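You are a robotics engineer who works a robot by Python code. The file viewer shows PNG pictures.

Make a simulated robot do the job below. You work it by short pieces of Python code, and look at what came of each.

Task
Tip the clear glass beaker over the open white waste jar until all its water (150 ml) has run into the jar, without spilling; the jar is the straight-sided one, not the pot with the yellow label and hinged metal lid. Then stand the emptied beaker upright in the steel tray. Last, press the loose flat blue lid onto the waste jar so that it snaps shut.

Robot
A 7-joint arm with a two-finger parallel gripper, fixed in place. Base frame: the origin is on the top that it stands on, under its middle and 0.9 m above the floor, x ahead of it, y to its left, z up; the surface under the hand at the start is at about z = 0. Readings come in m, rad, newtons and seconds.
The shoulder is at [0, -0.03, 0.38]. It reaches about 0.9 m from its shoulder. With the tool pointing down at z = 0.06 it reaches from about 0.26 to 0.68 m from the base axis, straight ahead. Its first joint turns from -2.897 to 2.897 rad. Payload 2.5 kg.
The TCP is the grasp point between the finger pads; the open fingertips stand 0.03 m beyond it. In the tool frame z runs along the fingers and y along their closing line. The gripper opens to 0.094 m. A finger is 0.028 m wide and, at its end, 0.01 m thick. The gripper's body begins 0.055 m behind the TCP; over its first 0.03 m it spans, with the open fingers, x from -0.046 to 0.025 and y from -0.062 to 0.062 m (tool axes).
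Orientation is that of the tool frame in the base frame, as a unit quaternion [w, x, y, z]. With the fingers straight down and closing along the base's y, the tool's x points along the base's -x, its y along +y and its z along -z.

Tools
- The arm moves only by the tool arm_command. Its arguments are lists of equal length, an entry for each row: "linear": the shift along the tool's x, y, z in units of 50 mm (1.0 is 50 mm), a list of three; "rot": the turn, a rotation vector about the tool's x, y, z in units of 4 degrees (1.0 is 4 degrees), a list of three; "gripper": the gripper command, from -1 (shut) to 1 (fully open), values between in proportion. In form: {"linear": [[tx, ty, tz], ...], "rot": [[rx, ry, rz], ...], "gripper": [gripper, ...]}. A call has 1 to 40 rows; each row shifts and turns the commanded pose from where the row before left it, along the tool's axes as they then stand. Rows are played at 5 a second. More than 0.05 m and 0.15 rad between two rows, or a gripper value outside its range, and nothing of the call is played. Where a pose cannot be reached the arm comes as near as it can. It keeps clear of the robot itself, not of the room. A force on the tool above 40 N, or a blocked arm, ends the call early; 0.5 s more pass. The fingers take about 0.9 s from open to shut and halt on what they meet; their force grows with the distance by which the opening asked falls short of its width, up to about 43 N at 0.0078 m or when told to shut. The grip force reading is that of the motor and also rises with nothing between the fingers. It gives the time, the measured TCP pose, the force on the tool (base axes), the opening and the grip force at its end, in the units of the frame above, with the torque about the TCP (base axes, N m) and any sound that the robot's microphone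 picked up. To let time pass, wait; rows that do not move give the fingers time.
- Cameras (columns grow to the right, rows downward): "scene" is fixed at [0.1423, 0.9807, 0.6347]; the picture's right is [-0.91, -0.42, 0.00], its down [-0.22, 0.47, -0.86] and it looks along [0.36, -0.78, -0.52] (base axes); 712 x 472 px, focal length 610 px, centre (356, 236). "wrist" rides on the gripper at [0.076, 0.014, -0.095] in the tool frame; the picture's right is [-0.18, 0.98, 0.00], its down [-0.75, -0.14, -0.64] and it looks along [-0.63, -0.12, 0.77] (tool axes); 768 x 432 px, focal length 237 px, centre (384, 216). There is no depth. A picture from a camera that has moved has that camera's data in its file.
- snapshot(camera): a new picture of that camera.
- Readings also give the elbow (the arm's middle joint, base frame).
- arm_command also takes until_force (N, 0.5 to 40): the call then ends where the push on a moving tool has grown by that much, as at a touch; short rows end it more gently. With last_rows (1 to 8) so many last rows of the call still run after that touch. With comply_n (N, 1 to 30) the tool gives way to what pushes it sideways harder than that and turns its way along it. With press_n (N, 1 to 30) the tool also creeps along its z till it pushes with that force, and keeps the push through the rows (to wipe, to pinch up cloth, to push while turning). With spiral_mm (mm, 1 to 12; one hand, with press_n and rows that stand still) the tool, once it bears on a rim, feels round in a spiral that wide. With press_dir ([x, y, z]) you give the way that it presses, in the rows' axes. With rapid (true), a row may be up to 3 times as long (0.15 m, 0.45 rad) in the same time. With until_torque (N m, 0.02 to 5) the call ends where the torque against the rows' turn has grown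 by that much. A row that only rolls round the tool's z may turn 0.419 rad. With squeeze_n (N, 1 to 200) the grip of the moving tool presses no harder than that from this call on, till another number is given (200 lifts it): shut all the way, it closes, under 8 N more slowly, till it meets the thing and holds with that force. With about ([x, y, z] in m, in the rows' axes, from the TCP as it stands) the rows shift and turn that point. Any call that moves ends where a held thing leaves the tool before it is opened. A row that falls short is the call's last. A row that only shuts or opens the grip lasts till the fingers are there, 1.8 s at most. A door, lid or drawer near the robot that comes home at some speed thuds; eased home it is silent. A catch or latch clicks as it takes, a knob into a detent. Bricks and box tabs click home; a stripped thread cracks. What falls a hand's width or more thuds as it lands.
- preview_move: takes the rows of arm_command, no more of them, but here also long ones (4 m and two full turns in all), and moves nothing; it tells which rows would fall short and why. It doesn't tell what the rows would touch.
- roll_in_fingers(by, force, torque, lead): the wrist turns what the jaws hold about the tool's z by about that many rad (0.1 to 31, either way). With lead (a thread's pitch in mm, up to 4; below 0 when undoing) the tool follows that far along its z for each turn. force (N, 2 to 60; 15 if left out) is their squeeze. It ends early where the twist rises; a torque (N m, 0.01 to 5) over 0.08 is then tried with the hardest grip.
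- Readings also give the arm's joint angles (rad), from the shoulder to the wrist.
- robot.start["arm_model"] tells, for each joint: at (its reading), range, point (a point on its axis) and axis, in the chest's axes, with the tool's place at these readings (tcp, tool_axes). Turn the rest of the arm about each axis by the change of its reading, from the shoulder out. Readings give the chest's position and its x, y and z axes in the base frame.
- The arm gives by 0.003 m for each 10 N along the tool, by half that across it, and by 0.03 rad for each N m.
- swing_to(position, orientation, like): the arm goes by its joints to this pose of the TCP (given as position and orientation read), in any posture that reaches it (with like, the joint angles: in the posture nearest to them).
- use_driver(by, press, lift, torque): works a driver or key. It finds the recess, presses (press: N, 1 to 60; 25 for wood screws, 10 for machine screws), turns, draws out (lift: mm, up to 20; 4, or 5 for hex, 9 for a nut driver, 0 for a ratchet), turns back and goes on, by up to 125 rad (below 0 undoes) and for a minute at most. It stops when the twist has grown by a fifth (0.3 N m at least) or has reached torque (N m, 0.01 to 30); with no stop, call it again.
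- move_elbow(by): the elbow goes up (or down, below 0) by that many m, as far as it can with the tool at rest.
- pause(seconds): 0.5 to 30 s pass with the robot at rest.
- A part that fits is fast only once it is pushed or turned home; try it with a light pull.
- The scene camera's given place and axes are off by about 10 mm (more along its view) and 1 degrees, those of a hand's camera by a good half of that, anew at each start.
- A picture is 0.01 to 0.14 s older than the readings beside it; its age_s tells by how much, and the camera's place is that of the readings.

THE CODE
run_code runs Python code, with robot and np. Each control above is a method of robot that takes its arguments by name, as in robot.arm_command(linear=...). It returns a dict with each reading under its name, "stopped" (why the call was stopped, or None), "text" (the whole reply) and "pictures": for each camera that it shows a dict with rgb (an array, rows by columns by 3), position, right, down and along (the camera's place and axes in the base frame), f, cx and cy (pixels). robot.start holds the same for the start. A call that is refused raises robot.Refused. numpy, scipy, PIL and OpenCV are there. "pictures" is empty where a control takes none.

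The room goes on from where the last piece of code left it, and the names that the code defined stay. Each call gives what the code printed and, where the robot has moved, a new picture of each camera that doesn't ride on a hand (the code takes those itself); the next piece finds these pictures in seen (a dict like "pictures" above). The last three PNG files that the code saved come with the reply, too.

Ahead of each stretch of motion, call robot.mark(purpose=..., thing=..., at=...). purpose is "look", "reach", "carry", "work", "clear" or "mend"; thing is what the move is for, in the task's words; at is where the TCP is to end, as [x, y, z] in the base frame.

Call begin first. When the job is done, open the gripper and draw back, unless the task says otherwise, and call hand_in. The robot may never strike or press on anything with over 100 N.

Request:
begin()

```text
The code runs in /workdir/runs/start0.
clock: 0.0
position: [0.3744, 0.2974, 0.4065]
orientation: [-0.001, 0.001, 1.0, 0.0]
ft_force: [-0.1, 0.4, 0.4]
ft_torque: [0.04, 0.0, -0.01]
width: 0.094
finger_force: 0.0
joint angles: [-0.681, 0.421, 0.052, 1.539, -0.023, 1.182, 0.737]
elbow: [0.1408, 0.0881, 0.6983]
chest position: [0.0, 0.0, 0.3796]
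chest axes: [[1.0, 0.0004, 0.0], [-0.0004, 1.0, 0.0], [0.0, 0.0, 1.0]]
at 0 s; pictures: scene
```

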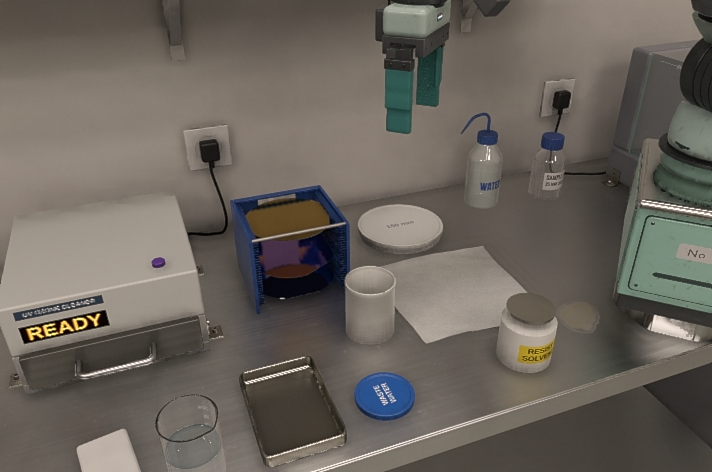

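```python
from PIL import Image
import pprint
print(robot.start.keys())
pprint.pprint(robot.start['arm_model'])
s=robot.snapshot(camera='scene'); w=robot.snapshot(camera='wrist')
S=s['pictures']['scene']; W=w['pictures']['wrist']
for P in (S,W):
    print({k:v for k,v in P.items() if k!='rgb'})
Image.fromarray(S['rgb']).resize((1424*1,944),Image.LANCZOS).save('s.png')
Image.fromarray(W['rgb']).resize((1536,864),Image.LANCZOS).save('w.png')
print(w['text'])
```

```text
dict_keys(['stopped', 'text', 'clock', 'position', 'orientation', 'ft_force', 'ft_torque', 'width', 'finger_force', 'joint angles', 'elbow', 'chest position', 'chest axes', 'pictures', 'arm_model'])
{'at': [-0.67981, 0.42097, 0.05288, 1.53868, -0.02321, 1.18141, 0.73653],
 'axis': [[0.0, 0.0, -1.0],
          [-0.6287, 0.7777, 0.0],
          [0.3178, 0.2569, 0.9127],
          [-0.6653, 0.7463, 0.0216],
          [0.6855, 0.622, -0.3785],
          [-0.672, 0.7406, 0.0],
          [0.0009, 0.0008, -1.0]],
 'point': [[0.0, -0.03, -0.11],
           [0.0, -0.03, 0.0],
           [0.0349, -0.0018, 0.1002],
           [0.1414, 0.0868, 0.3186],
           [0.2236, 0.1602, 0.3138],
           [0.3747, 0.2974, 0.2303],
           [0.3748, 0.2974, 0.1603]],
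 'range': [[-2.86234, 2.86234],
           [-1.46608, 2.05949],
           [-2.56563, 2.56563],
           [0.03491, 2.56563],
           [-2.86234, 2.86234],
           [-2.00713, 2.00713],
           [-3.00197, 3.00197]],
 'slides': [False, False, False, False, False, False, False],
 'tcp': [0.3749, 0.2975, 0.0253],
 'tool_axes': [[-1.0, -0.0004, -0.0009],
               [-0.0004, 1.0, 0.0008],
               [0.0009, 0.0008, -1.0]]}
{'position': array([0.1423, 0.9807, 0.6347]), 'right': array([-0.9087, -0.4175,  0.    ]), 'down': array([-0.2156,  0.4692, -0.8564]), 'along': array([ 0.3575, -0.7782, -0.5164]), 'f': 609.5, 'cx': 356.0, 'cy': 236.0, 'age_s': 0.102}
{'position': array([0.2994, 0.3114, 0.4994]), 'right': array([ 1.823e-01,  9.833e-01, -6.000e-04]), 'down': array([ 0.7531, -0.1392,  0.643 ]), 'along': array([ 0.6322, -0.1177, -0.7659]), 'f': 237.1, 'cx': 384.0, 'cy': 216.0, 'age_s': 0.104}
taken
at 0 s; pictures: s.png, w.png
```

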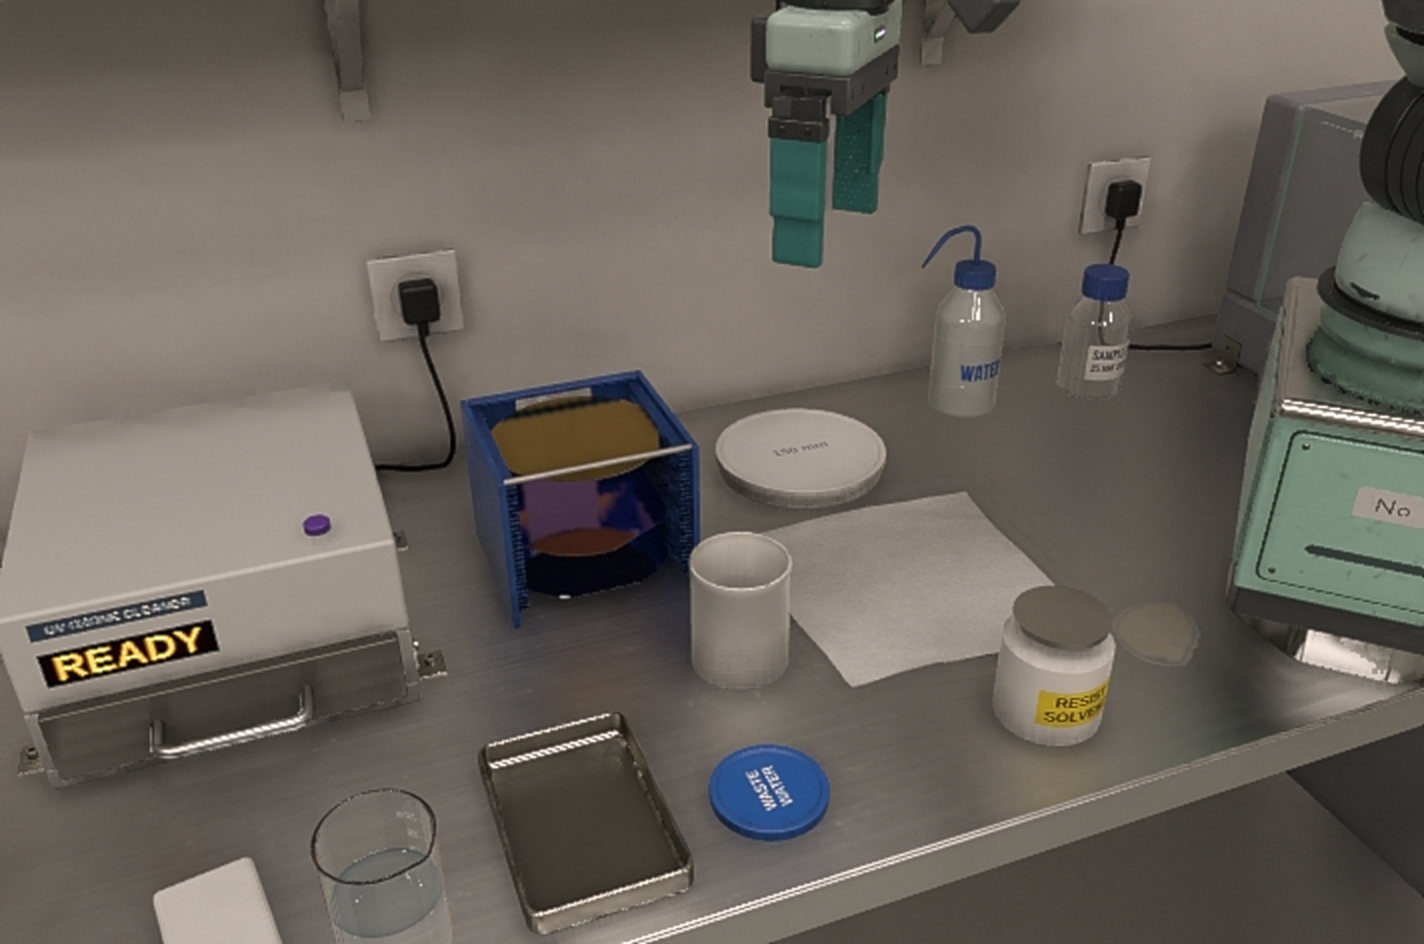

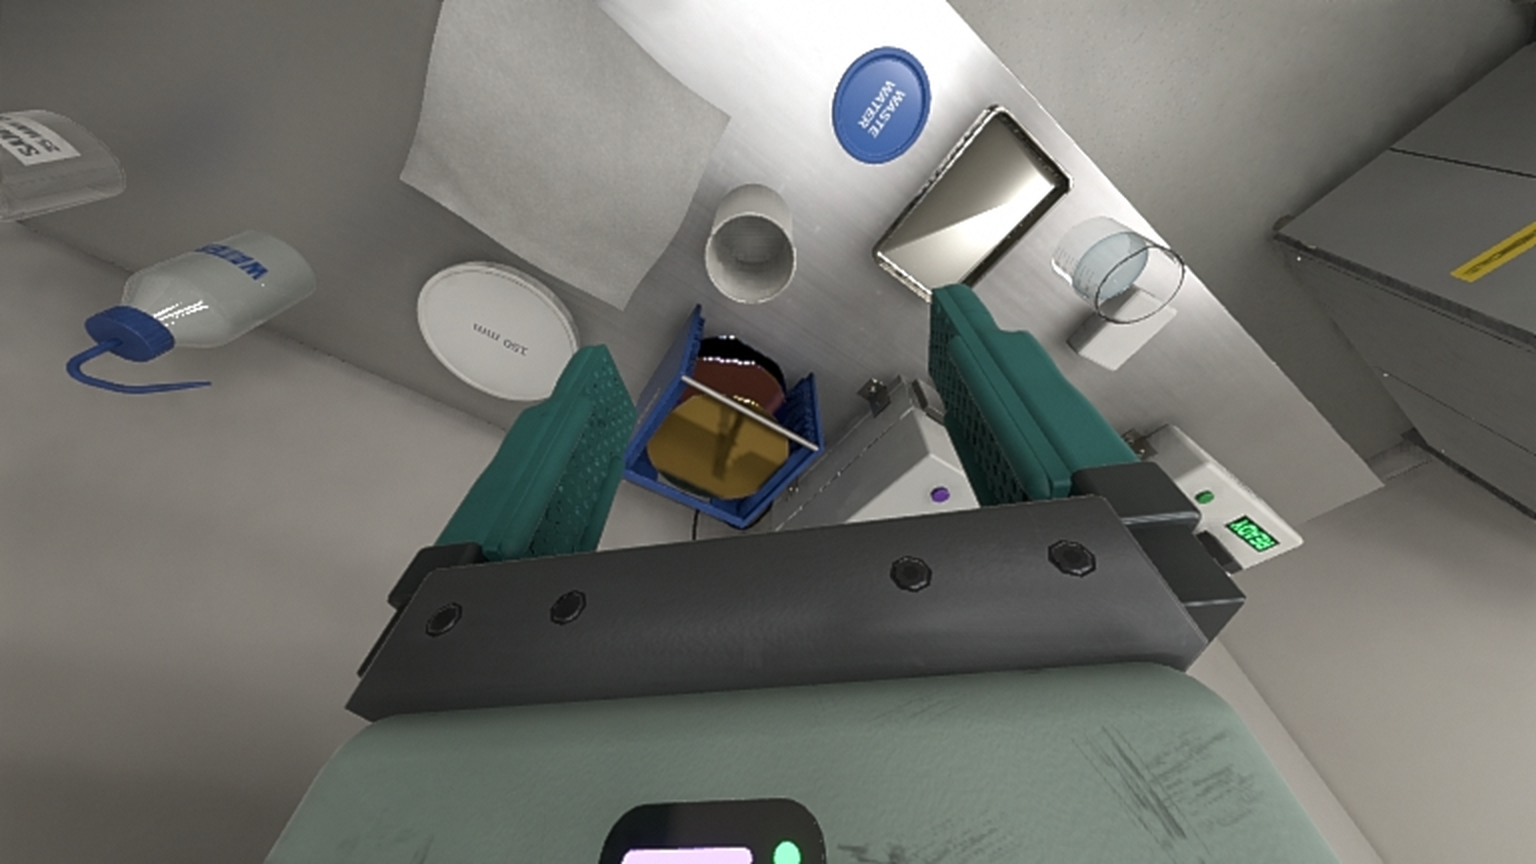

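```python
from PIL import ImageDraw
from scipy.spatial.transform import Rotation as Rot
from scipy.optimize import least_squares
np.set_printoptions(precision=4,suppress=True,linewidth=150)
def ray(P,u,v):
    d=P['along']+P['right']*(u-P['cx'])/P['f']+P['down']*(v-P['cy'])/P['f']
    return d/np.linalg.norm(d)
def onz(P,u,v,z=0):
    d=ray(P,u,v); return P['position']+d*(z-P['position'][2])/d[2]
def proj(P,X):
    X=np.asarray(X,float)-P['position']
    z=X@P['along']
    return np.stack([P['cx']+P['f']*(X@P['right'])/z,P['cy']+P['f']*(X@P['down'])/z],-1)
def tri(obs):
    A=np.zeros((3,3));b=np.zeros(3)
    for P,u,v in obs:
        d=ray(P,u,v);M=np.eye(3)-np.outer(d,d);A+=M;b+=M@P['position']
    X=np.linalg.solve(A,b)
    return X,[np.round(proj(P,X)-[u,v],1) for P,u,v in obs]
def crop(P,box,k,name,curves=(),grid=10):
    x0,y0,x1,y1=box
    im=Image.fromarray(P['rgb']).crop(box).resize(((x1-x0)*k,(y1-y0)*k),Image.BICUBIC)
    d=ImageDraw.Draw(im)
    if grid:
        for x in range((x0//grid+1)*grid,x1,grid):
            d.line([((x-x0)*k,0),((x-x0)*k,8)],fill='red'); d.text(((x-x0)*k+2,8),str(x),fill='red')
        for y in range((y0//grid+1)*grid,y1,grid):
            d.line([(0,(y-y0)*k),(8,(y-y0)*k)],fill='red'); d.text((10,(y-y0)*k-4),str(y),fill='red')
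    for c in curves:
        p=proj(P,c)
        for q in np.atleast_2d(p):
            x,y=(q[0]-x0)*k,(q[1]-y0)*k
            d.ellipse([x-1,y-1,x+1,y+1],fill='lime')
    if name: im.save(name)
    return im
S0,W0=S,W
crop(S,(60,340,260,472),7,'a.png')
crop(S,(220,250,440,472),5,'b.png')
crop(W,(340,10,620,200),5,'c.png')
print('lid',tri([(S,384.5,394),(W,441,52.5)]))
print('jar',tri([(S,370.3,280),(W,375.3,129)]))
print('beaker',tri([(S,187,418),(W,570,142)]))
print('paper',tri([(S,426.5,343.5),(W,365,58.5)]),tri([(S,483,246),(W,200.5,89)]))
```

```text
lid (array([0.3644, 0.4   , 0.0005]), [array([0.3, 0.1]), array([0. , 0.3])])
jar (array([0.4435, 0.2695, 0.0892]), [array([0.7, 0.3]), array([0.2, 0.7])])
beaker (array([0.5301, 0.6094, 0.0859]), [array([-0.2, -0.1]), array([-0. , -0.1])])
paper (array([ 0.3485,  0.2672, -0.0056]), [array([-0.3, -0.1]), array([-0.1, -0.3])]) (array([ 0.3401, -0.0538, -0.0051]), [array([0.4, 0. ]), array([0.4, 0.4])])
at 0 s; pictures: a.png, b.png, c.png
```

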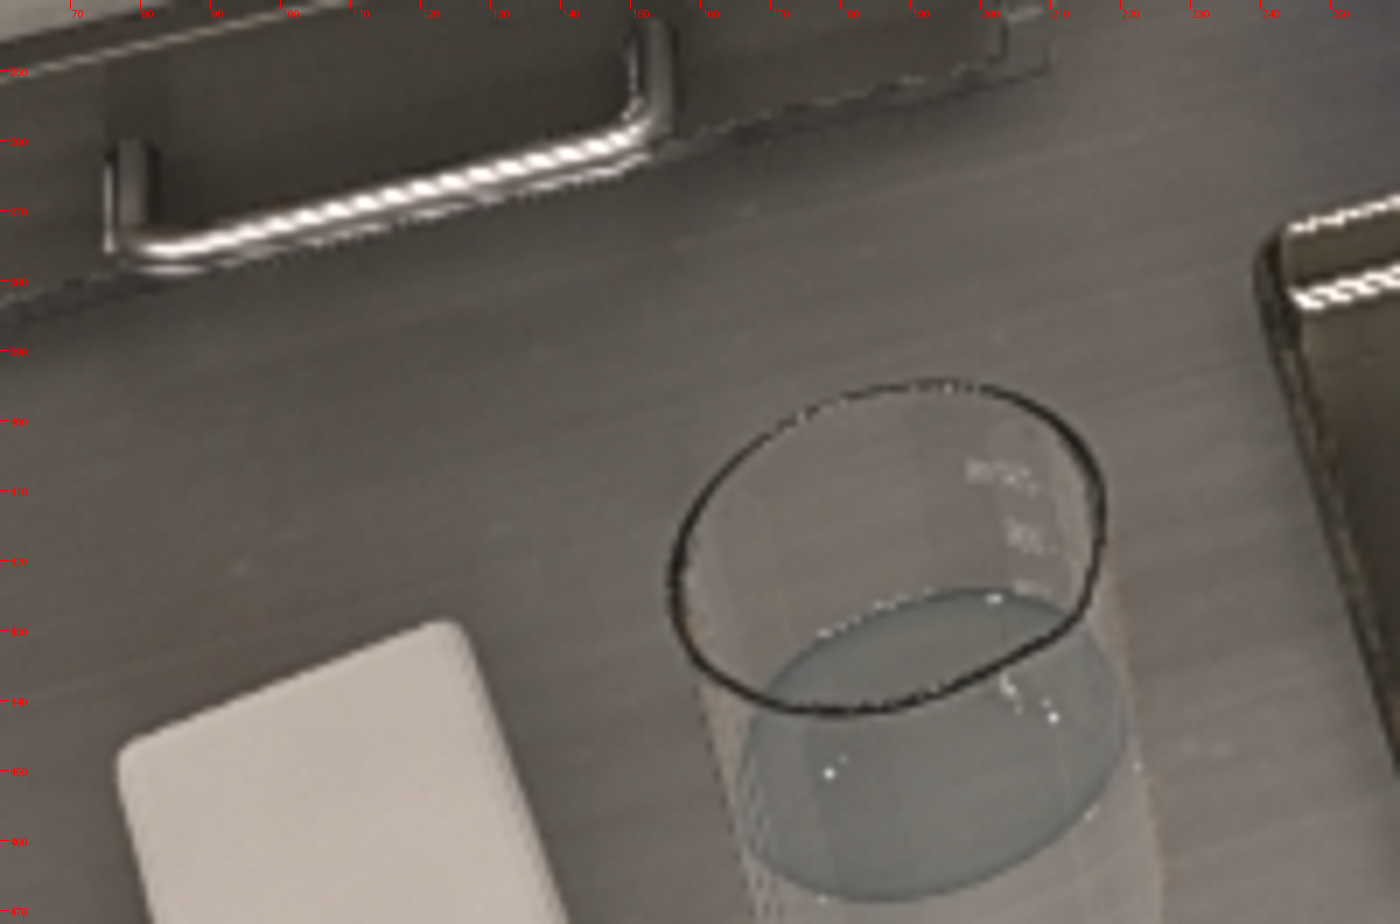

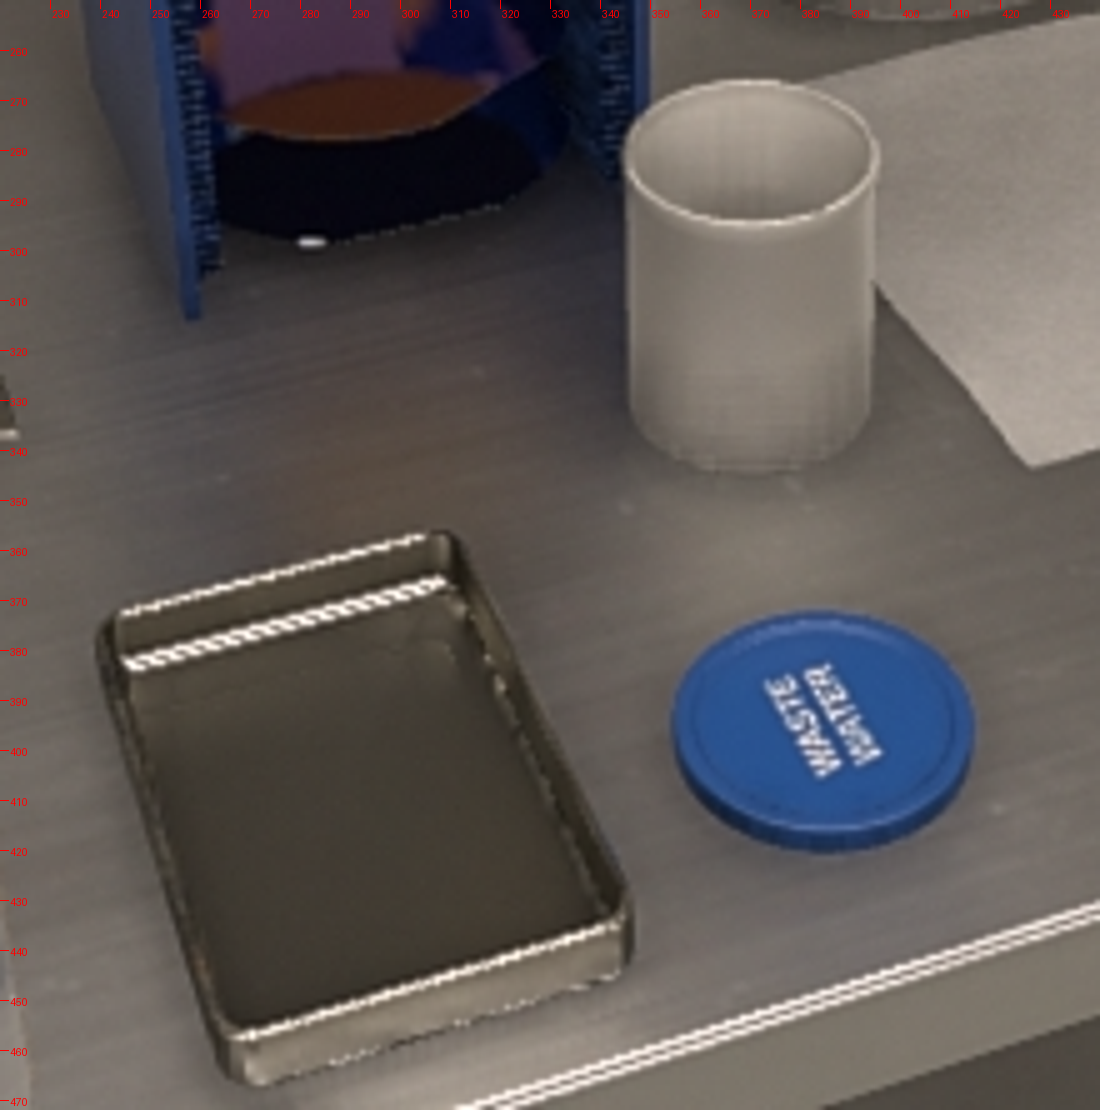

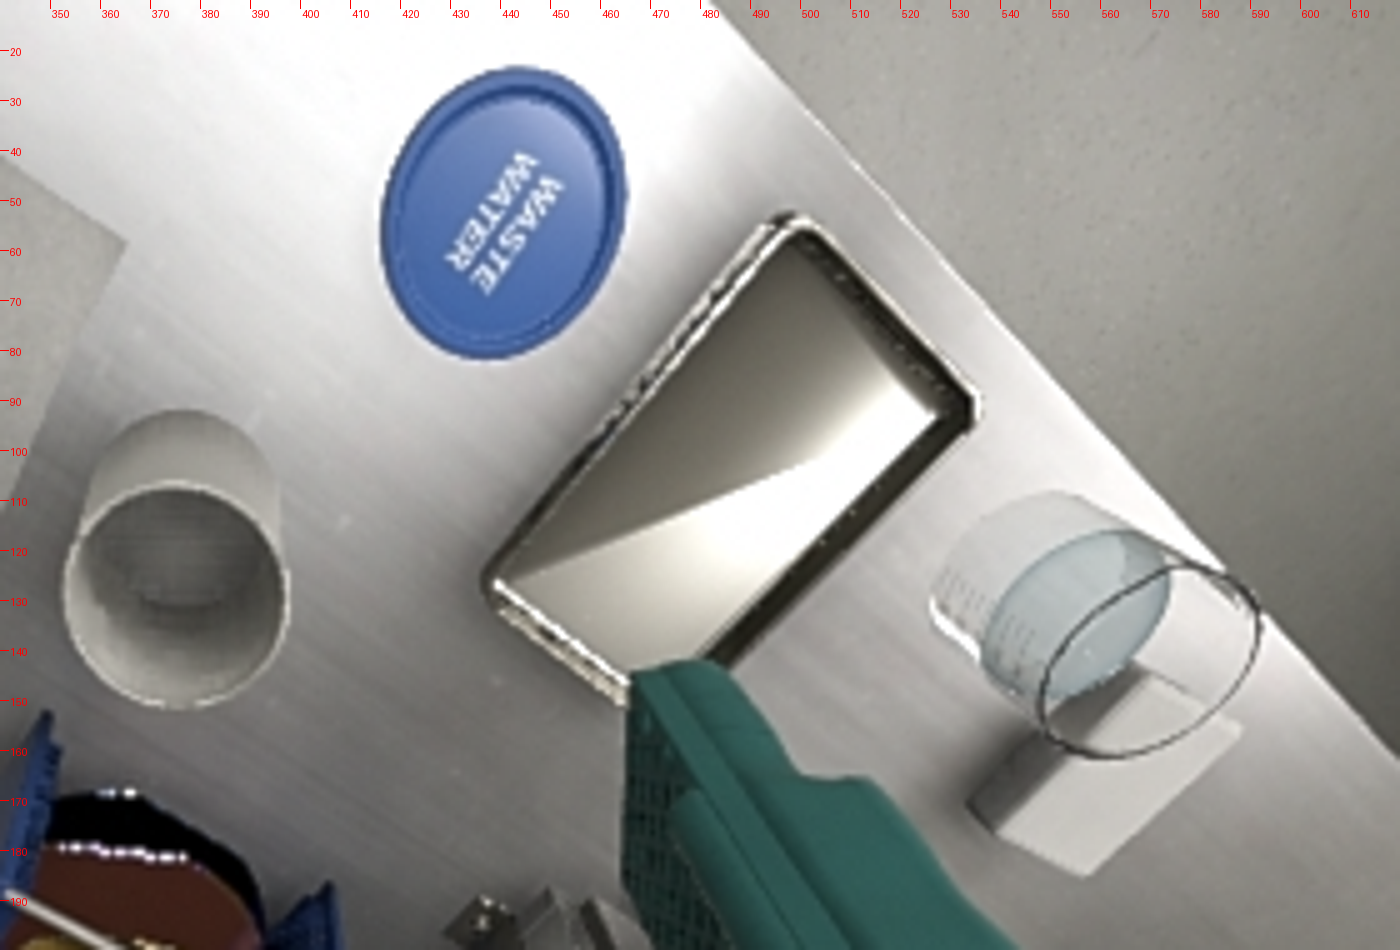

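```python
def cpts(box,k,pts): return np.array(pts,float)/k+np.array(box[:2])
bS=cpts((60,340),7,[(935,385),(1010,395),(1075,440),(1100,510),(1090,590),(1060,632),(1000,665),(930,697),(840,712),(760,700),(700,665),(673,590),(690,520),(740,460),(810,414),(870,393)])
bW=cpts((340,10),5,[(1185,565),(1230,575),(1255,605),(1259,640),(1240,682),(1200,725),(1150,752),(1110,757),(1065,745),(1042,710),(1050,665),(1085,615),(1130,583)])
jS=cpts((220,250),5,[(752,80),(830,97),(879,155),(840,208),(752,228),(665,208),(624,155),(670,100)])
jW=cpts((340,10),5,[(178,480),(258,512),(291,595),(258,678),(178,711),(95,678),(63,595),(98,512)])
lS=cpts((220,250),5,[(822,610),(930,645),(975,725),(930,802),(826,836),(715,800),(672,722),(715,645)])
lW=cpts((340,10),5,[(520,65),(590,95),(627,190),(600,285),(545,343),(485,360),(415,325),(380,235),(400,150),(450,88)])
def fitc(obs,x0,z=None):
    def res(p):
        zz=p[2] if z is None else z
        return np.concatenate([[np.linalg.norm(onz(P,u,v,zz)[:2]-p[:2])-p[3] for u,v in pts] for P,pts in obs])
    r=least_squares(res,x0); return r.x,r.fun
for n,o,x0 in [('b',[(S,bS),(W,bW)],[.53,.61,.09,.035]),('j',[(S,jS),(W,jW)],[.44,.27,.09,.035]),('l',[(S,lS),(W,lW)],[.36,.4,.0,.04])]:
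    x,f=fitc(o,x0);print(n,x,np.round(f*1000,1))
    if n=='b':
        print([int(np.degrees(np.arctan2(*(onz(P,u,v,x[2])[:2]-x[:2])[::-1]))) for P,pts in o for u,v in pts])
wS=cpts((60,340),7,[(980,590),(1070,620),(1125,710),(1090,815),(980,885),(880,903),(780,875),(740,790),(770,695),(860,620)])
wW=cpts((340,10),5,[(1120,530),(1160,550),(1168,595),(1140,650),(1090,690),(1030,703),(985,660),(1000,600),(1055,548)])
print('water',fitc([(S,wS),(W,wW)],[.53,.61,.04,.033]))
print('tray')
for a,b in [((311,356),(436,126)),((347,435),(497.5,51.5)),((265,460),(537.5,92))]:
    print(tri([(S,*a),(W,*b)]))
print(onz(S,238,373,.015))
print('block',tri([(S,124.5,428),(W,539,177)]),tri([(S,76,447),(W,557,185.5)]), onz(W,588.5,156,0.03),onz(W,569,144,0.03))
print('edge',[onz(S,*p,-0.005) for p in [(310,471),(440,430),(700,349)]],[onz(W,*p,-0.005) for p in [(482,10),(620,162),(691,243)]])
print('cassette',tri([(S,253,241),(W,409,224)]),tri([(S,346,223.5),(W,341,189)]),tri([(S,231,201),(W,372,264)]),tri([(S,320,186),(W,312,237)]))
print('pot',onz(S,527,352,0),onz(S,531,307,.08))
print('uv',tri([(S,158,261),(W,470,247)]),onz(S,77,377,.03),onz(S,155,360,.03))
print('fingers',proj(S,[[0.3744,0.2974+.052,0.3765],[0.3744,0.2974-.052,0.3765]]))
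crop(S,(360,0,520,150),7,'a.png',curves=[np.array([[0.3744+dx,0.2974+dy,0.3765] for dx in(-.014,.014) for dy in (-.057,-.047,.047,.057)])])
crop(W,(240,120,560,300),4,'b.png',curves=[np.array([[0.3744+dx,0.2974+dy,0.3765] for dx in(-.014,.014) for dy in (-.057,-.047,.047,.057)])])
```

```text
b [0.531  0.6094 0.0864 0.0357] [-0.6  0.  -0.2 -0.2  2.4  2.9  0.4  0.1 -0.3 -0.7 -0.8 -2.1 -2.1 -2.  -1.4 -0.9 -0.8 -2.4 -2.3 -0.1  1.6  3.6  3.8  1.8  0.3  0.1 -0.1  0.2 -0.3]
[-66, -88, -116, -144, -171, 174, 158, 139, 117, 95, 72, 42, 16, -7, -31, -48, 178, 148, 117, 92, 68, 41, 16, -4, -36, -69, -98, -129, -153]
j [0.4451 0.2689 0.0882 0.0397] [ 0.2 -0.  -0.1 -0.3 -0.3 -0.2 -0.3 -1.7  0.2  1.  -0.   0.2  0.7  1.3 -0.2 -0.5]
l [ 0.366   0.399  -0.      0.0426] [ 0.4  1.   0.9 -0.1  0.7  0.2 -0.7 -1.6 -0.8 -0.9  0.   0.4  1.1  0.9 -0.7 -0.2 -0.3 -0.1]
water (array([0.5315, 0.6097, 0.038 , 0.0334]), array([-0.0004, -0.0001,  0.0015,  0.0029,  0.0012,  0.0003, -0.0007, -0.0033, -0.0036, -0.0025, -0.0018, -0.0017, -0.0004,  0.0022,  0.0042,
        0.0039,  0.0004, -0.0007, -0.0015]))
tray
(array([0.4882, 0.3847, 0.011 ]), [array([1.1, 0.6]), array([0.2, 0.9])])
(array([0.3791, 0.4936, 0.0081]), [array([-0.1, -0. ]), array([-0. , -0.1])])
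(array([0.4551, 0.5728, 0.0111]), [array([-1.4, -0.7]), array([-0.1, -1.1])])
[0.5662 0.4633 0.015 ]
block (array([0.6412, 0.6114, 0.0205]), [array([-1.4, -1.1]), array([-0.2, -1. ])]) (array([0.6746, 0.6594, 0.0197]), [array([-1.1, -1. ]), array([-0.2, -0.8])]) [0.6019 0.6982 0.03  ] [0.5658 0.6491 0.03  ]
edge [array([ 0.4014,  0.5532, -0.005 ]), array([ 0.275 ,  0.4242, -0.005 ]), array([-0.0428,  0.1026, -0.005 ])] [array([ 0.3197,  0.4674, -0.005 ]), array([ 0.6542,  0.8046, -0.005 ]), array([ 0.9933,  1.1403, -0.005 ])]
cassette (array([0.6339, 0.3021, 0.1305]), [array([-0.3, -0.3]), array([-0.1, -0.3])]) (array([0.5256, 0.1875, 0.1284]), [array([-0.3, -0.2]), array([-0.1, -0.3])]) (array([0.749 , 0.1976, 0.1279]), [array([-0.7, -1. ]), array([-0.1, -0.9])]) (array([0.6252, 0.0929, 0.1364]), [array([-1.1, -1.1]), array([-0.2, -1.3])])
pot [0.1998 0.2277 0.    ] [0.2066 0.2214 0.08  ]
uv (array([0.7147, 0.4264, 0.1441]), [array([0.1, 0.1]), array([0. , 0.1])]) [0.7547 0.5757 0.03  ] [0.6793 0.5035 0.03  ]
fingers [[401.3588 128.2208]
 [430.2654 101.5649]]
at 0 s; pictures: a.png, b.png
```

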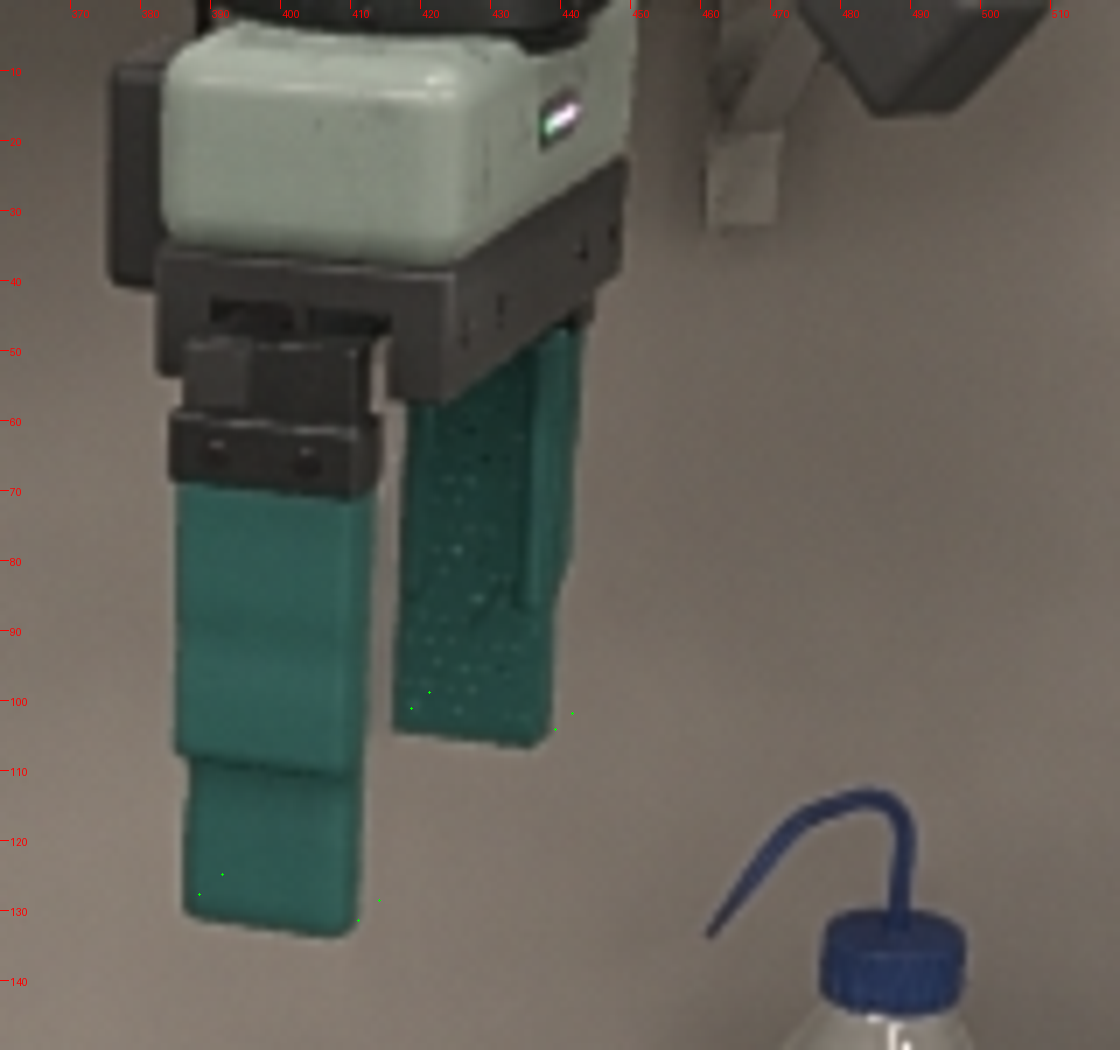

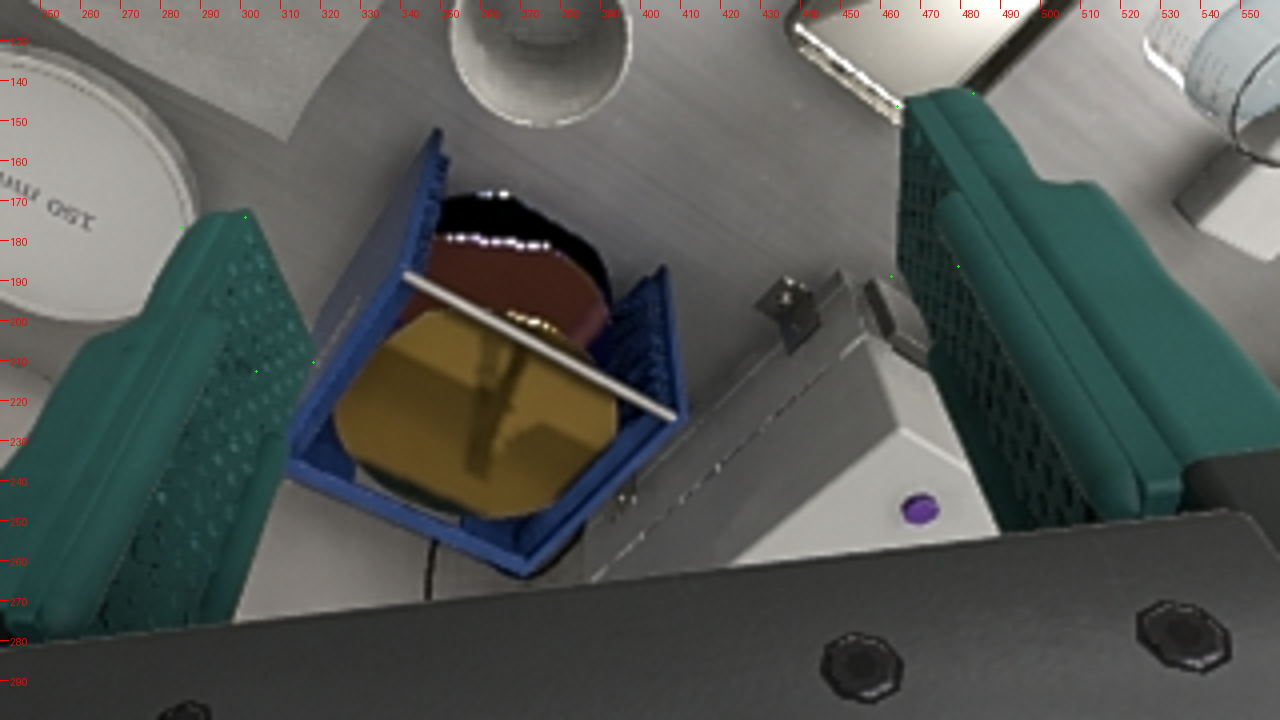

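```python
AM=robot.start['arm_model']; CH=np.array(robot.start['chest position'])
q_at=np.array(AM['at']);AX=np.array(AM['axis']);AX/=np.linalg.norm(AX,axis=1)[:,None];PT=np.array(AM['point']);RG=np.array(AM['range'])
def fk(q,allp=False):
    R=np.eye(3);t=np.zeros(3);pts=[]
    for i in range(7):
        pts.append(R@PT[i]+t+CH)
        Ri=Rot.from_rotvec(AX[i]*(q[i]-q_at[i])).as_matrix()
        t=R@(PT[i]-Ri@PT[i])+t;R=R@Ri
    p=R@np.array(AM['tcp'])+t+CH;Rt=R@np.array(AM['tool_axes']).T
    return (p,Rt,np.array(pts)) if allp else (p,Rt)
def q2R(q): return Rot.from_quat([q[1],q[2],q[3],q[0]]).as_matrix()
def R2q(R):
    q=Rot.from_matrix(R).as_quat();return [q[3],q[0],q[1],q[2]]
def pose(r): return np.array(r['position'],float),q2R(r['orientation'])
def Rside(az,th):
    az,th=np.radians([az,th])
    z=np.array([np.cos(az)*np.cos(th),np.sin(az)*np.cos(th),-np.sin(th)])
    y=np.array([np.sin(az),-np.cos(az),0.])
    x=np.cross(y,z)
    return np.stack([x,y,z],1)
print(Rside(0,90),Rside(0,0),q2R(robot.start['orientation']))
def rows(p0,R0,poses):
    L=[];Ro=[]
    for p,R in poses:
        L.append((R0.T@(p-p0)/0.05).tolist());Ro.append((np.degrees(Rot.from_matrix(R0.T@R).as_rotvec())/4).tolist());p0,R0=p,R
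    return L,Ro
cur=robot.start
for n,o in [('S',[(S,bS)]),('W',[(W,bW)])]:
    x,f=fitc(o,[.53,.61,.0864,.035],z=.0864);print(n,x,np.round(f*1000,1))
crop(W,(515,100,605,170),14,'a.png')
```

```text
[[ 1.  0.  0.]
 [ 0. -1.  0.]
 [ 0.  0. -1.]] [[ 0.  0.  1.]
 [ 0. -1.  0.]
 [ 1.  0. -0.]] [[-1.     0.002 -0.002]
 [ 0.002  1.     0.   ]
 [ 0.002 -0.    -1.   ]]
S [0.5294 0.609  0.0864 0.0353] [ 0.2  0.2 -0.8 -1.3  1.1  1.7 -0.6 -0.5 -0.3 -0.1  0.3 -0.3 -0.  -0.1  0.2  0.3]
W [0.533  0.6095 0.0865 0.0361] [ 0.8 -1.2 -1.8 -0.4  0.4  1.6  1.4 -0.6 -1.6 -0.9 -0.1  1.1  1.1]
at 0 s; pictures: a.png
```

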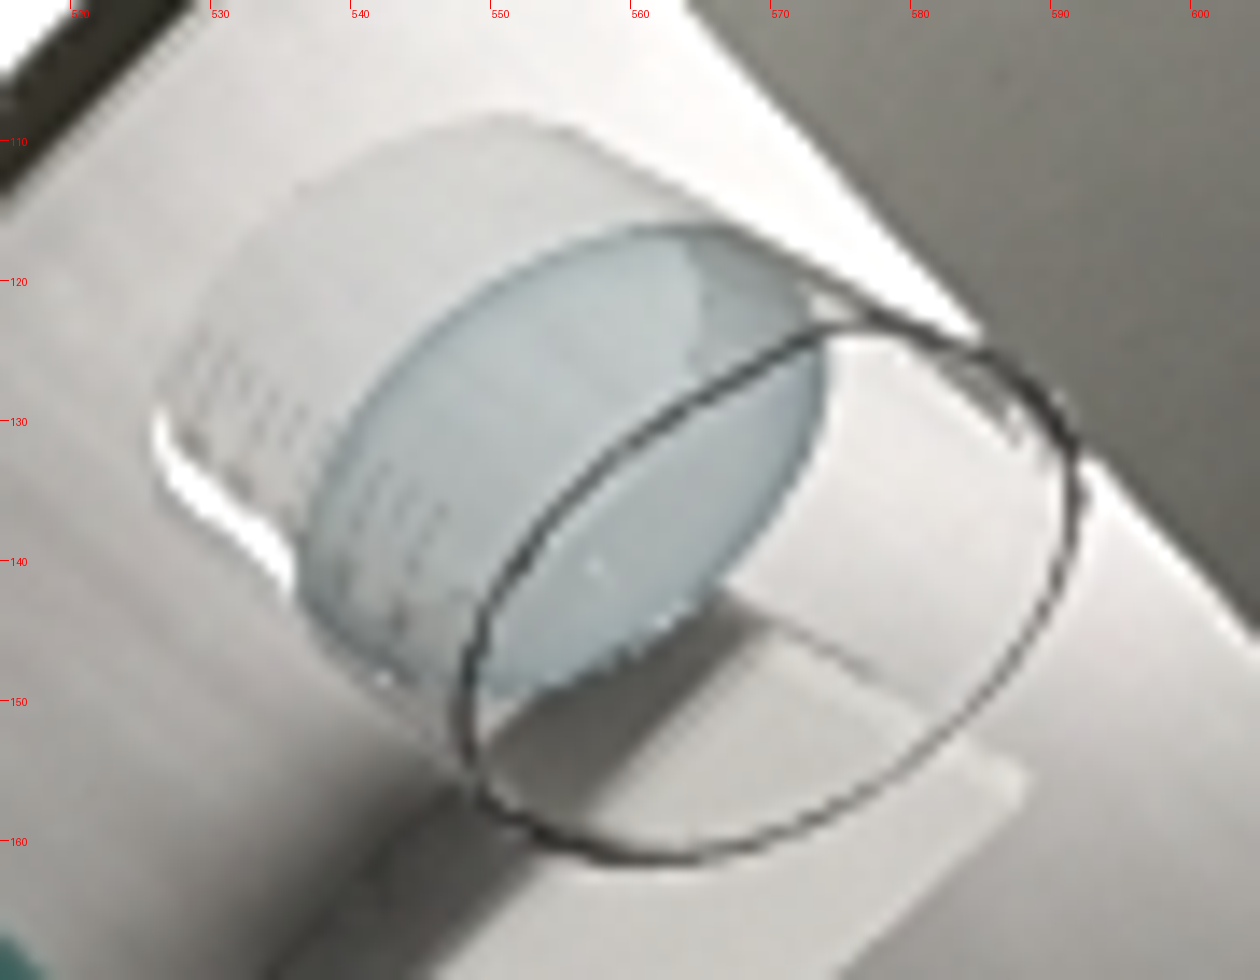

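```python
FL=np.diag([-1,-1,1.])
def Rg(az,th): return Rside(az,th)@FL   # camera on the under/inner side
B=np.array([0.531,0.609]);ZT=-0.006
p0,R0=pose(cur)
sh=PT[1]+CH
for az,th,e in [(50,35,.005),(58,35,.005),(62,35,.01),(66,35,.01),(62,32,.01),(66,32,.01),(55,40,.01)]:
    R=Rg(az,th);p=np.array([*B,ZT+.062])-e*R[:,2]
    wr=p-.205*R[:,2]
    L,Ro=rows(p0,R0,[(p-.1*R[:,2],R),(p,R)])
    r=robot.preview_move(linear=L,rot=Ro,gripper=[1,1])
    print(az,th,e,round(np.linalg.norm(wr-sh),4),r['text'])
print(r.keys())
# camera housing as seen from the scene camera
for uv in [(485,16),(497,15),(510,0),(474,0)]:
    d=ray(S,uv[0]+2,uv[1]-2.5)
    for y in (0.29,0.311,0.335):
        X=S['position']+d*(y-S['position'][1])/d[1]; print(uv,R0.T@(X-p0),end=' ')
    print()
```

```text
50 35 0.005 0.6894 every row is in reach
58 35 0.005 0.6913 every row is in reach
62 35 0.01 0.6891 every row is in reach
66 35 0.01 0.6926 every row is in reach
62 32 0.01 0.6862 every row is in reach
66 32 0.01 0.6898 every row is in reach
55 40 0.01 0.6921 every row is in reach
dict_keys(['stopped', 'text', 'every row is in reach', 'pictures'])
(485, 16) [ 0.0722 -0.0075 -0.0926] (485, 16) [ 0.0771  0.0134 -0.0967] (485, 16) [ 0.0827  0.0374 -0.1014] 
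(497, 15) [ 0.0851 -0.0076 -0.0947] (497, 15) [ 0.0896  0.0134 -0.0987] (497, 15) [ 0.0948  0.0374 -0.1034] 
(510, 0) [ 0.097  -0.0076 -0.1108] (510, 0) [ 0.1012  0.0134 -0.1144] (510, 0) [ 0.106   0.0374 -0.1185] 
(474, 0) [ 0.0583 -0.0075 -0.1081] (474, 0) [ 0.0637  0.0135 -0.1118] (474, 0) [ 0.0698  0.0375 -0.1159]
at 0 s; pictures: scene
```

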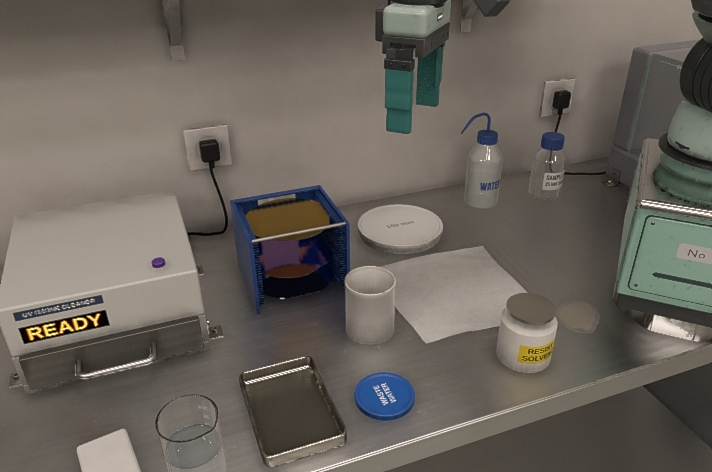

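```python
def boxp(x,y,z,n=7):
    g=np.stack(np.meshgrid(np.linspace(*x,n),np.linspace(*y,n),np.linspace(*z,n)),-1).reshape(-1,3);return g
def cylp(r,z0,z1,n=24,m=8):
    a=np.linspace(0,2*np.pi,n,endpoint=False)
    return np.array([[r*np.cos(t),r*np.sin(t),z] for t in a for z in np.linspace(z0,z1,m)])
def hand(w):
    f=[boxp((-.014,.014),(s*w/2,s*(w/2+.01)),(0,.03),5) for s in(1,-1)]+[boxp((-.014,.014),(s*w/2,s*(w/2+.017)),(-.055,.005)) for s in(1,-1)]
    return {'fing':np.vstack(f),'body':np.vstack([boxp((-.046,.025),(-.062,.062),(-.125,-.055),11)]),'cam':boxp((.06,.108),(-.02,.045),(-.14,-.095)),'wrist':cylp(.055,-.26,-.125)}
def sdcyl(X,c,r,h):
    d=np.stack([np.linalg.norm(X[:,:2]-c,axis=1)-r,X[:,2]-h],1);return np.linalg.norm(np.maximum(d,0),axis=1)+np.minimum(d.max(1),0)
def sdbox(X,s,t,h):
    a=(X[:,0]+X[:,1])/2**.5;b=(X[:,1]-X[:,0])/2**.5
    d=np.stack([np.maximum(s[0]-a,a-s[1]),np.maximum(t[0]-b,b-t[1]),X[:,2]-h],1);return np.linalg.norm(np.maximum(d,0),axis=1)+np.minimum(d.max(1),0)
J=np.array([.445,.269]);JZ=.089
OBS={'jar':lambda X:sdcyl(X,J,.04,JZ),'pot':lambda X:sdcyl(X,np.array([.203,.222]),.045,.085),'cass':lambda X:sdbox(X,(.50,.67),(-.39,-.225),.133),
'uv':lambda X:sdbox(X,(.75,1.03),(-.45,-.165),.14),'tray':lambda X:sdbox(X,(.612,.732),(-.078,.087),.012),'block':lambda X:sdbox(X,(.865,.945),(-.025,.075),.022),'table':lambda X:X[:,2]-ZT}
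def clear(p,R,w,extra=None):
    parts=hand(w)
    if extra is not None: parts['beak']=extra
    out=[]
    for k,v in parts.items():
        X=v@R.T+p
        for o,f in OBS.items(): out.append((round(float(f(X).min())*1000),k,o))
    return sorted(out)
HB=.093;RB=.0355
def Rz(a): return Rot.from_euler('z',a,degrees=True).as_matrix()
def pourpose(az,psi,al,lip,th,h,e):
    d=np.array([np.cos(np.radians(az+psi)),np.sin(np.radians(az+psi)),0])
    T=Rot.from_rotvec(np.cross([0,0,1],d)*np.radians(al)).as_matrix()
    R=Rg(az,th)
    v=-d*RB+np.array([0,0,h-HB])-e*R[:,2]
    return lip+T@v,T@R
def beakpts(th,h,e):
    R=Rg(0,th);return (cylp(RB,-h,HB-h,36,12)+e*R[:,2])@R
th,h,e=32,.058,.008
R=Rg(62,th);pg=np.array([*B,ZT+h])-e*R[:,2];print('grasp',np.linalg.norm(pg-.205*R[:,2]-sh),clear(pg,R,.094)[:5])
print('rim vs body',beakpts(th,h,e)[:,2].min(), beakpts(th,h,e)[beakpts(th,h,e)[:,2].argmin()])
for az,psi in [(-5,90),(-10,97),(-15,105),(30,-90)]:
    print(az,psi)
    d=np.array([np.cos(np.radians(az+psi)),np.sin(np.radians(az+psi)),0])
    ps=[(pg-.1*R[:,2],R),(pg,R),(pg+[-.02,-.03,.1],R)]
    for al,back,up in [(0,.04,.12),(30,.028,.075),(55,.018,.04),(70,.018,.035),(90,.014,.03),(110,.008,.03)]:
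        p,Rr=pourpose(az,psi,al,np.array([*J,JZ+up])-d*back,th,h,e);ps.append((p,Rr))
        print('  ',al,p,p-.205*Rr[:,2],clear(p,Rr,.07,beakpts(th,h,e))[:5])
    L,Ro=rows(p0,R0,ps)
    print(robot.preview_move(linear=L,rot=Ro,gripper=[1]*len(L))['text'])
```

```text
grasp 0.6892961223645355 [(3, 'cam', 'tray'), (21, 'cam', 'table'), (31, 'fing', 'block'), (34, 'fing', 'table'), (52, 'body', 'tray')]
rim vs body -0.04065288166171529 [-0.0109  0.     -0.0407]
-5 90
   0 [0.4317 0.1944 0.1782] [0.2585 0.2095 0.2869] [(27, 'beak', 'jar'), (39, 'beak', 'cass'), (61, 'fing', 'jar'), (68, 'fing', 'cass'), (69, 'cam', 'pot')]
   30 [0.4318 0.1957 0.1551] [0.2633 0.265  0.2492] [(22, 'fing', 'jar'), (27, 'beak', 'jar'), (35, 'cam', 'pot'), (40, 'beak', 'cass'), (51, 'body', 'jar')]
   55 [0.4327 0.2063 0.1404] [0.2673 0.3101 0.2027] [(4, 'fing', 'jar'), (14, 'cam', 'pot'), (20, 'beak', 'jar'), (22, 'body', 'jar'), (39, 'beak', 'cass')]
   70 [0.4331 0.2108 0.1468] [0.2688 0.3276 0.184 ] [(9, 'fing', 'jar'), (15, 'body', 'jar'), (17, 'cam', 'pot'), (25, 'beak', 'jar'), (39, 'beak', 'cass')]
   90 [0.4343 0.225  0.1545] [0.2706 0.3484 0.1545] [(4, 'body', 'jar'), (13, 'fing', 'jar'), (26, 'cam', 'pot'), (30, 'beak', 'jar'), (42, 'beak', 'cass')]
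   110 [0.4361 0.2449 0.1629] [0.2718 0.3618 0.1257] [(-6, 'body', 'jar'), (13, 'fing', 'jar'), (30, 'beak', 'jar'), (42, 'cam', 'pot'), (50, 'beak', 'cass')]
every row is in reach
-10 97
   0 [0.4344 0.1948 0.1782] [0.2632 0.225  0.2869] [(27, 'beak', 'jar'), (36, 'beak', 'cass'), (61, 'fing', 'jar'), (63, 'fing', 'cass'), (71, 'cam', 'pot')]
   30 [0.4344 0.196  0.1547] [0.2659 0.2776 0.2382] [(24, 'fing', 'jar'), (27, 'beak', 'jar'), (35, 'cam', 'pot'), (37, 'beak', 'cass'), (43, 'body', 'jar')]
   55 [0.435  0.2064 0.1398] [0.2679 0.3164 0.1847] [(3, 'fing', 'jar'), (13, 'body', 'jar'), (18, 'cam', 'pot'), (20, 'beak', 'jar'), (36, 'beak', 'cass')]
   70 [0.4352 0.2107 0.1461] [0.2686 0.3289 0.1633] [(6, 'body', 'jar'), (8, 'fing', 'jar'), (17, 'cam', 'pot'), (25, 'beak', 'jar'), (37, 'beak', 'cass')]
   90 [0.4359 0.2247 0.1537] [0.2693 0.3422 0.1325] [(-1, 'body', 'jar'), (8, 'fing', 'jar'), (19, 'cam', 'pot'), (30, 'beak', 'jar'), (39, 'beak', 'cass')]
   110 [0.437  0.2443 0.1621] [0.2696 0.3481 0.105 ] [(-11, 'body', 'jar'), (6, 'fing', 'jar'), (28, 'cam', 'pot'), (30, 'beak', 'jar'), (43, 'wrist', 'table')]
every row is in reach
-15 105
   0 [0.4384 0.1953 0.1782] [0.2705 0.2403 0.2869] [(27, 'beak', 'jar'), (32, 'beak', 'cass'), (57, 'fing', 'cass'), (61, 'fing', 'jar'), (72, 'cam', 'pot')]
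   30 [0.4384 0.1964 0.1542] [0.2705 0.2897 0.2258] [(27, 'fing', 'jar'), (28, 'beak', 'jar'), (33, 'beak', 'cass'), (35, 'body', 'jar'), (36, 'cam', 'pot')]
   55 [0.4384 0.2064 0.139 ] [0.2705 0.3212 0.1644] [(1, 'fing', 'jar'), (2, 'body', 'jar'), (20, 'beak', 'jar'), (22, 'cam', 'pot'), (32, 'beak', 'cass')]
   70 [0.4384 0.2106 0.1452] [0.2705 0.328  0.1401] [(-1, 'body', 'jar'), (4, 'fing', 'jar'), (24, 'cam', 'pot'), (26, 'beak', 'jar'), (33, 'beak', 'cass')]
   90 [0.4384 0.2242 0.1527] [0.2705 0.3329 0.1077] [(-7, 'body', 'jar'), (2, 'fing', 'jar'), (27, 'cam', 'pot'), (30, 'beak', 'jar'), (34, 'wrist', 'pot')]
   110 [0.4384 0.2436 0.1612] [0.2705 0.3303 0.0818] [(-14, 'body', 'jar'), (1, 'fing', 'jar'), (16, 'wrist', 'table'), (27, 'wrist', 'pot'), (30, 'beak', 'jar')]
every row is in reach
30 -90
   0 [0.4014 0.331  0.1782] [0.2508 0.2441 0.2869] [(27, 'beak', 'jar'), (61, 'fing', 'jar'), (67, 'cam', 'pot'), (101, 'body', 'jar'), (116, 'beak', 'tray')]
   30 [0.4021 0.3298 0.1551] [0.2787 0.1958 0.2492] [(22, 'fing', 'jar'), (27, 'beak', 'jar'), (43, 'cam', 'pot'), (51, 'body', 'jar'), (89, 'beak', 'table')]
   55 [0.4073 0.3207 0.1404] [0.3013 0.1567 0.2027] [(4, 'fing', 'jar'), (20, 'beak', 'jar'), (22, 'body', 'jar'), (30, 'cam', 'pot'), (77, 'wrist', 'pot')]
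   70 [0.4096 0.3167 0.1468] [0.3101 0.1414 0.184 ] [(9, 'fing', 'jar'), (15, 'body', 'jar'), (25, 'beak', 'jar'), (38, 'cam', 'pot'), (73, 'wrist', 'pot')]
   90 [0.4167 0.3044 0.1545] [0.3205 0.1234 0.1545] [(4, 'body', 'jar'), (13, 'fing', 'jar'), (30, 'beak', 'jar'), (50, 'cam', 'pot'), (70, 'wrist', 'jar')]
   110 [0.4267 0.2871 0.1629] [0.3272 0.1117 0.1257] [(-6, 'body', 'jar'), (13, 'fing', 'jar'), (30, 'beak', 'jar'), (66, 'cam', 'pot'), (67, 'wrist', 'jar')]
every row is in reach
at 0 s; pictures: scene
```

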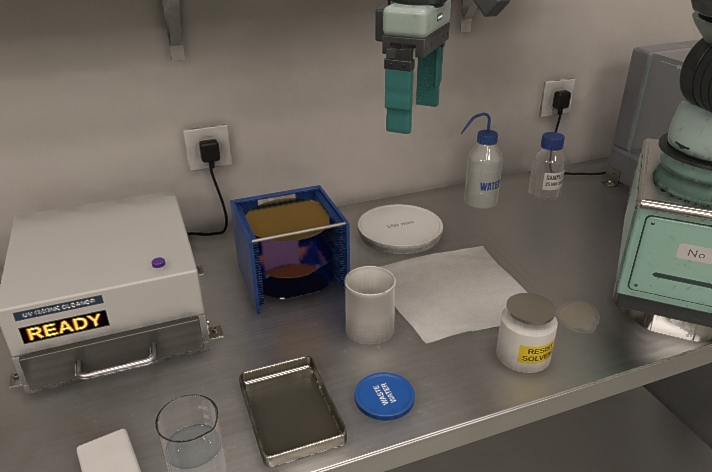

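```python
from scipy.spatial.transform import Slerp,RotationSpline
from scipy.interpolate import CubicSpline
LOG=[dict(name='start',p=p0,R=R0,S=S0,W=W0)]
CMD=[p0.copy(),R0.copy()]
def ease(n):
    u=np.arange(1,n+1)/n;return u*u*(3-2*u)
def line(pa,Ra,pb,Rb,n,via=None):
    sl=Slerp([0,1],Rot.from_matrix([Ra,Rb]));out=[]
    from math import comb
    C=[pa]+([np.array(v,float) for v in via] if via is not None else [])+[pb];m=len(C)-1
    for u in ease(n):
        out.append((sum(comb(m,i)*u**i*(1-u)**(m-i)*C[i] for i in range(m+1)),sl(min(u,1)).as_matrix()))
    return out
def show(r):
    print({k:r[k] for k in r if k not in('pictures','text','chest position','chest axes')})
def go(ps,g,**kw):
    global cur
    L,Ro=rows(CMD[0],CMD[1],ps)
    G=list(g) if hasattr(g,'__len__') else [g]*len(L)
    r=robot.arm_command(linear=L,rot=Ro,gripper=[float(x) for x in G],**kw);cur=r
    p,R=pose(r)
    print('err',p-ps[-1][0],Rot.from_matrix(R@ps[-1][1].T).as_rotvec());show(r)
    if r['stopped']: CMD[0],CMD[1]=p,R
    else: CMD[0],CMD[1]=ps[-1]
    return r
def prev(ps):
    L,Ro=rows(CMD[0],CMD[1],ps)
    print(len(L),'rows; max step',np.linalg.norm(L,axis=1).max()*.05,np.radians(np.linalg.norm(Ro,axis=1).max()*4),robot.preview_move(linear=L,rot=Ro,gripper=[1]*len(L))['text'])
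def snap(name):
    global S,W
    S=robot.snapshot(camera='scene')['pictures']['scene'];W=robot.snapshot(camera='wrist')['pictures']['wrist']
    p,R=pose(cur);LOG.append(dict(name=name,p=p,R=R,S=S,W=W))
    Image.fromarray(S['rgb']).resize((1424,944),Image.LANCZOS).save('s.png')
    Image.fromarray(W['rgb']).resize((1536,864),Image.LANCZOS).save('w.png')
th,h,e=33,.06,.008
RGR=Rg(62,th);pg=np.array([*B,ZT+h])-e*RGR[:,2]
ppre=pg-.105*RGR[:,2]
ps=line(p0,R0,ppre,RGR,18,via=[ppre-.12*RGR[:,2]+[0,0,.05]])
print(min(clear(p,R,.094)[0] for p,R in ps));prev(ps)
robot.mark(purpose='reach',thing='clear glass beaker',at=pg.tolist())
r=go(ps,1);print(r['text'],r['pictures'].keys())
snap('pre')
```

```text
(56, 'cam', 'jar')
18 rows; max step 0.03285988074644659 0.11934871650516657 every row is in reach
err [0.0005 0.0011 0.0005] [-0.0006 -0.0007  0.0025]
{'stopped': None, 'clock': 4.1, 'position': [0.487, 0.5264, 0.116], 'orientation': [0.409, -0.454, 0.753, 0.246], 'ft_force': [-0.1, 0.4, -0.6], 'ft_torque': [0.01, 0.02, 0.03], 'width': 0.094, 'finger_force': 0.0, 'joint angles': [-0.705, 1.225, 0.129, 1.309, -0.574, -0.393, 0.25], 'elbow': [0.266, 0.2031, 0.4702], "joints allow a turn about the tool's z of": [5.585, -4.887]}
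clock: 4.1
position: [0.487, 0.5264, 0.116]
orientation: [0.409, -0.454, 0.753, 0.246]
ft_force: [-0.1, 0.4, -0.6]
ft_torque: [0.01, 0.02, 0.03]
width: 0.094
finger_force: 0.0
joint angles: [-0.705, 1.225, 0.129, 1.309, -0.574, -0.393, 0.25]
elbow: [0.266, 0.2031, 0.4702]
joints allow a turn about the tool's z of: [5.585, -4.887]
chest position: [0.0, 0.0, 0.3796]
chest axes: [[1.0, 0.0, 0.0], [0.0, 1.0, 0.0], [0.0, 0.0, 1.0]] dict_keys([])
at 4 s; pictures: scene, s.png, w.png
```

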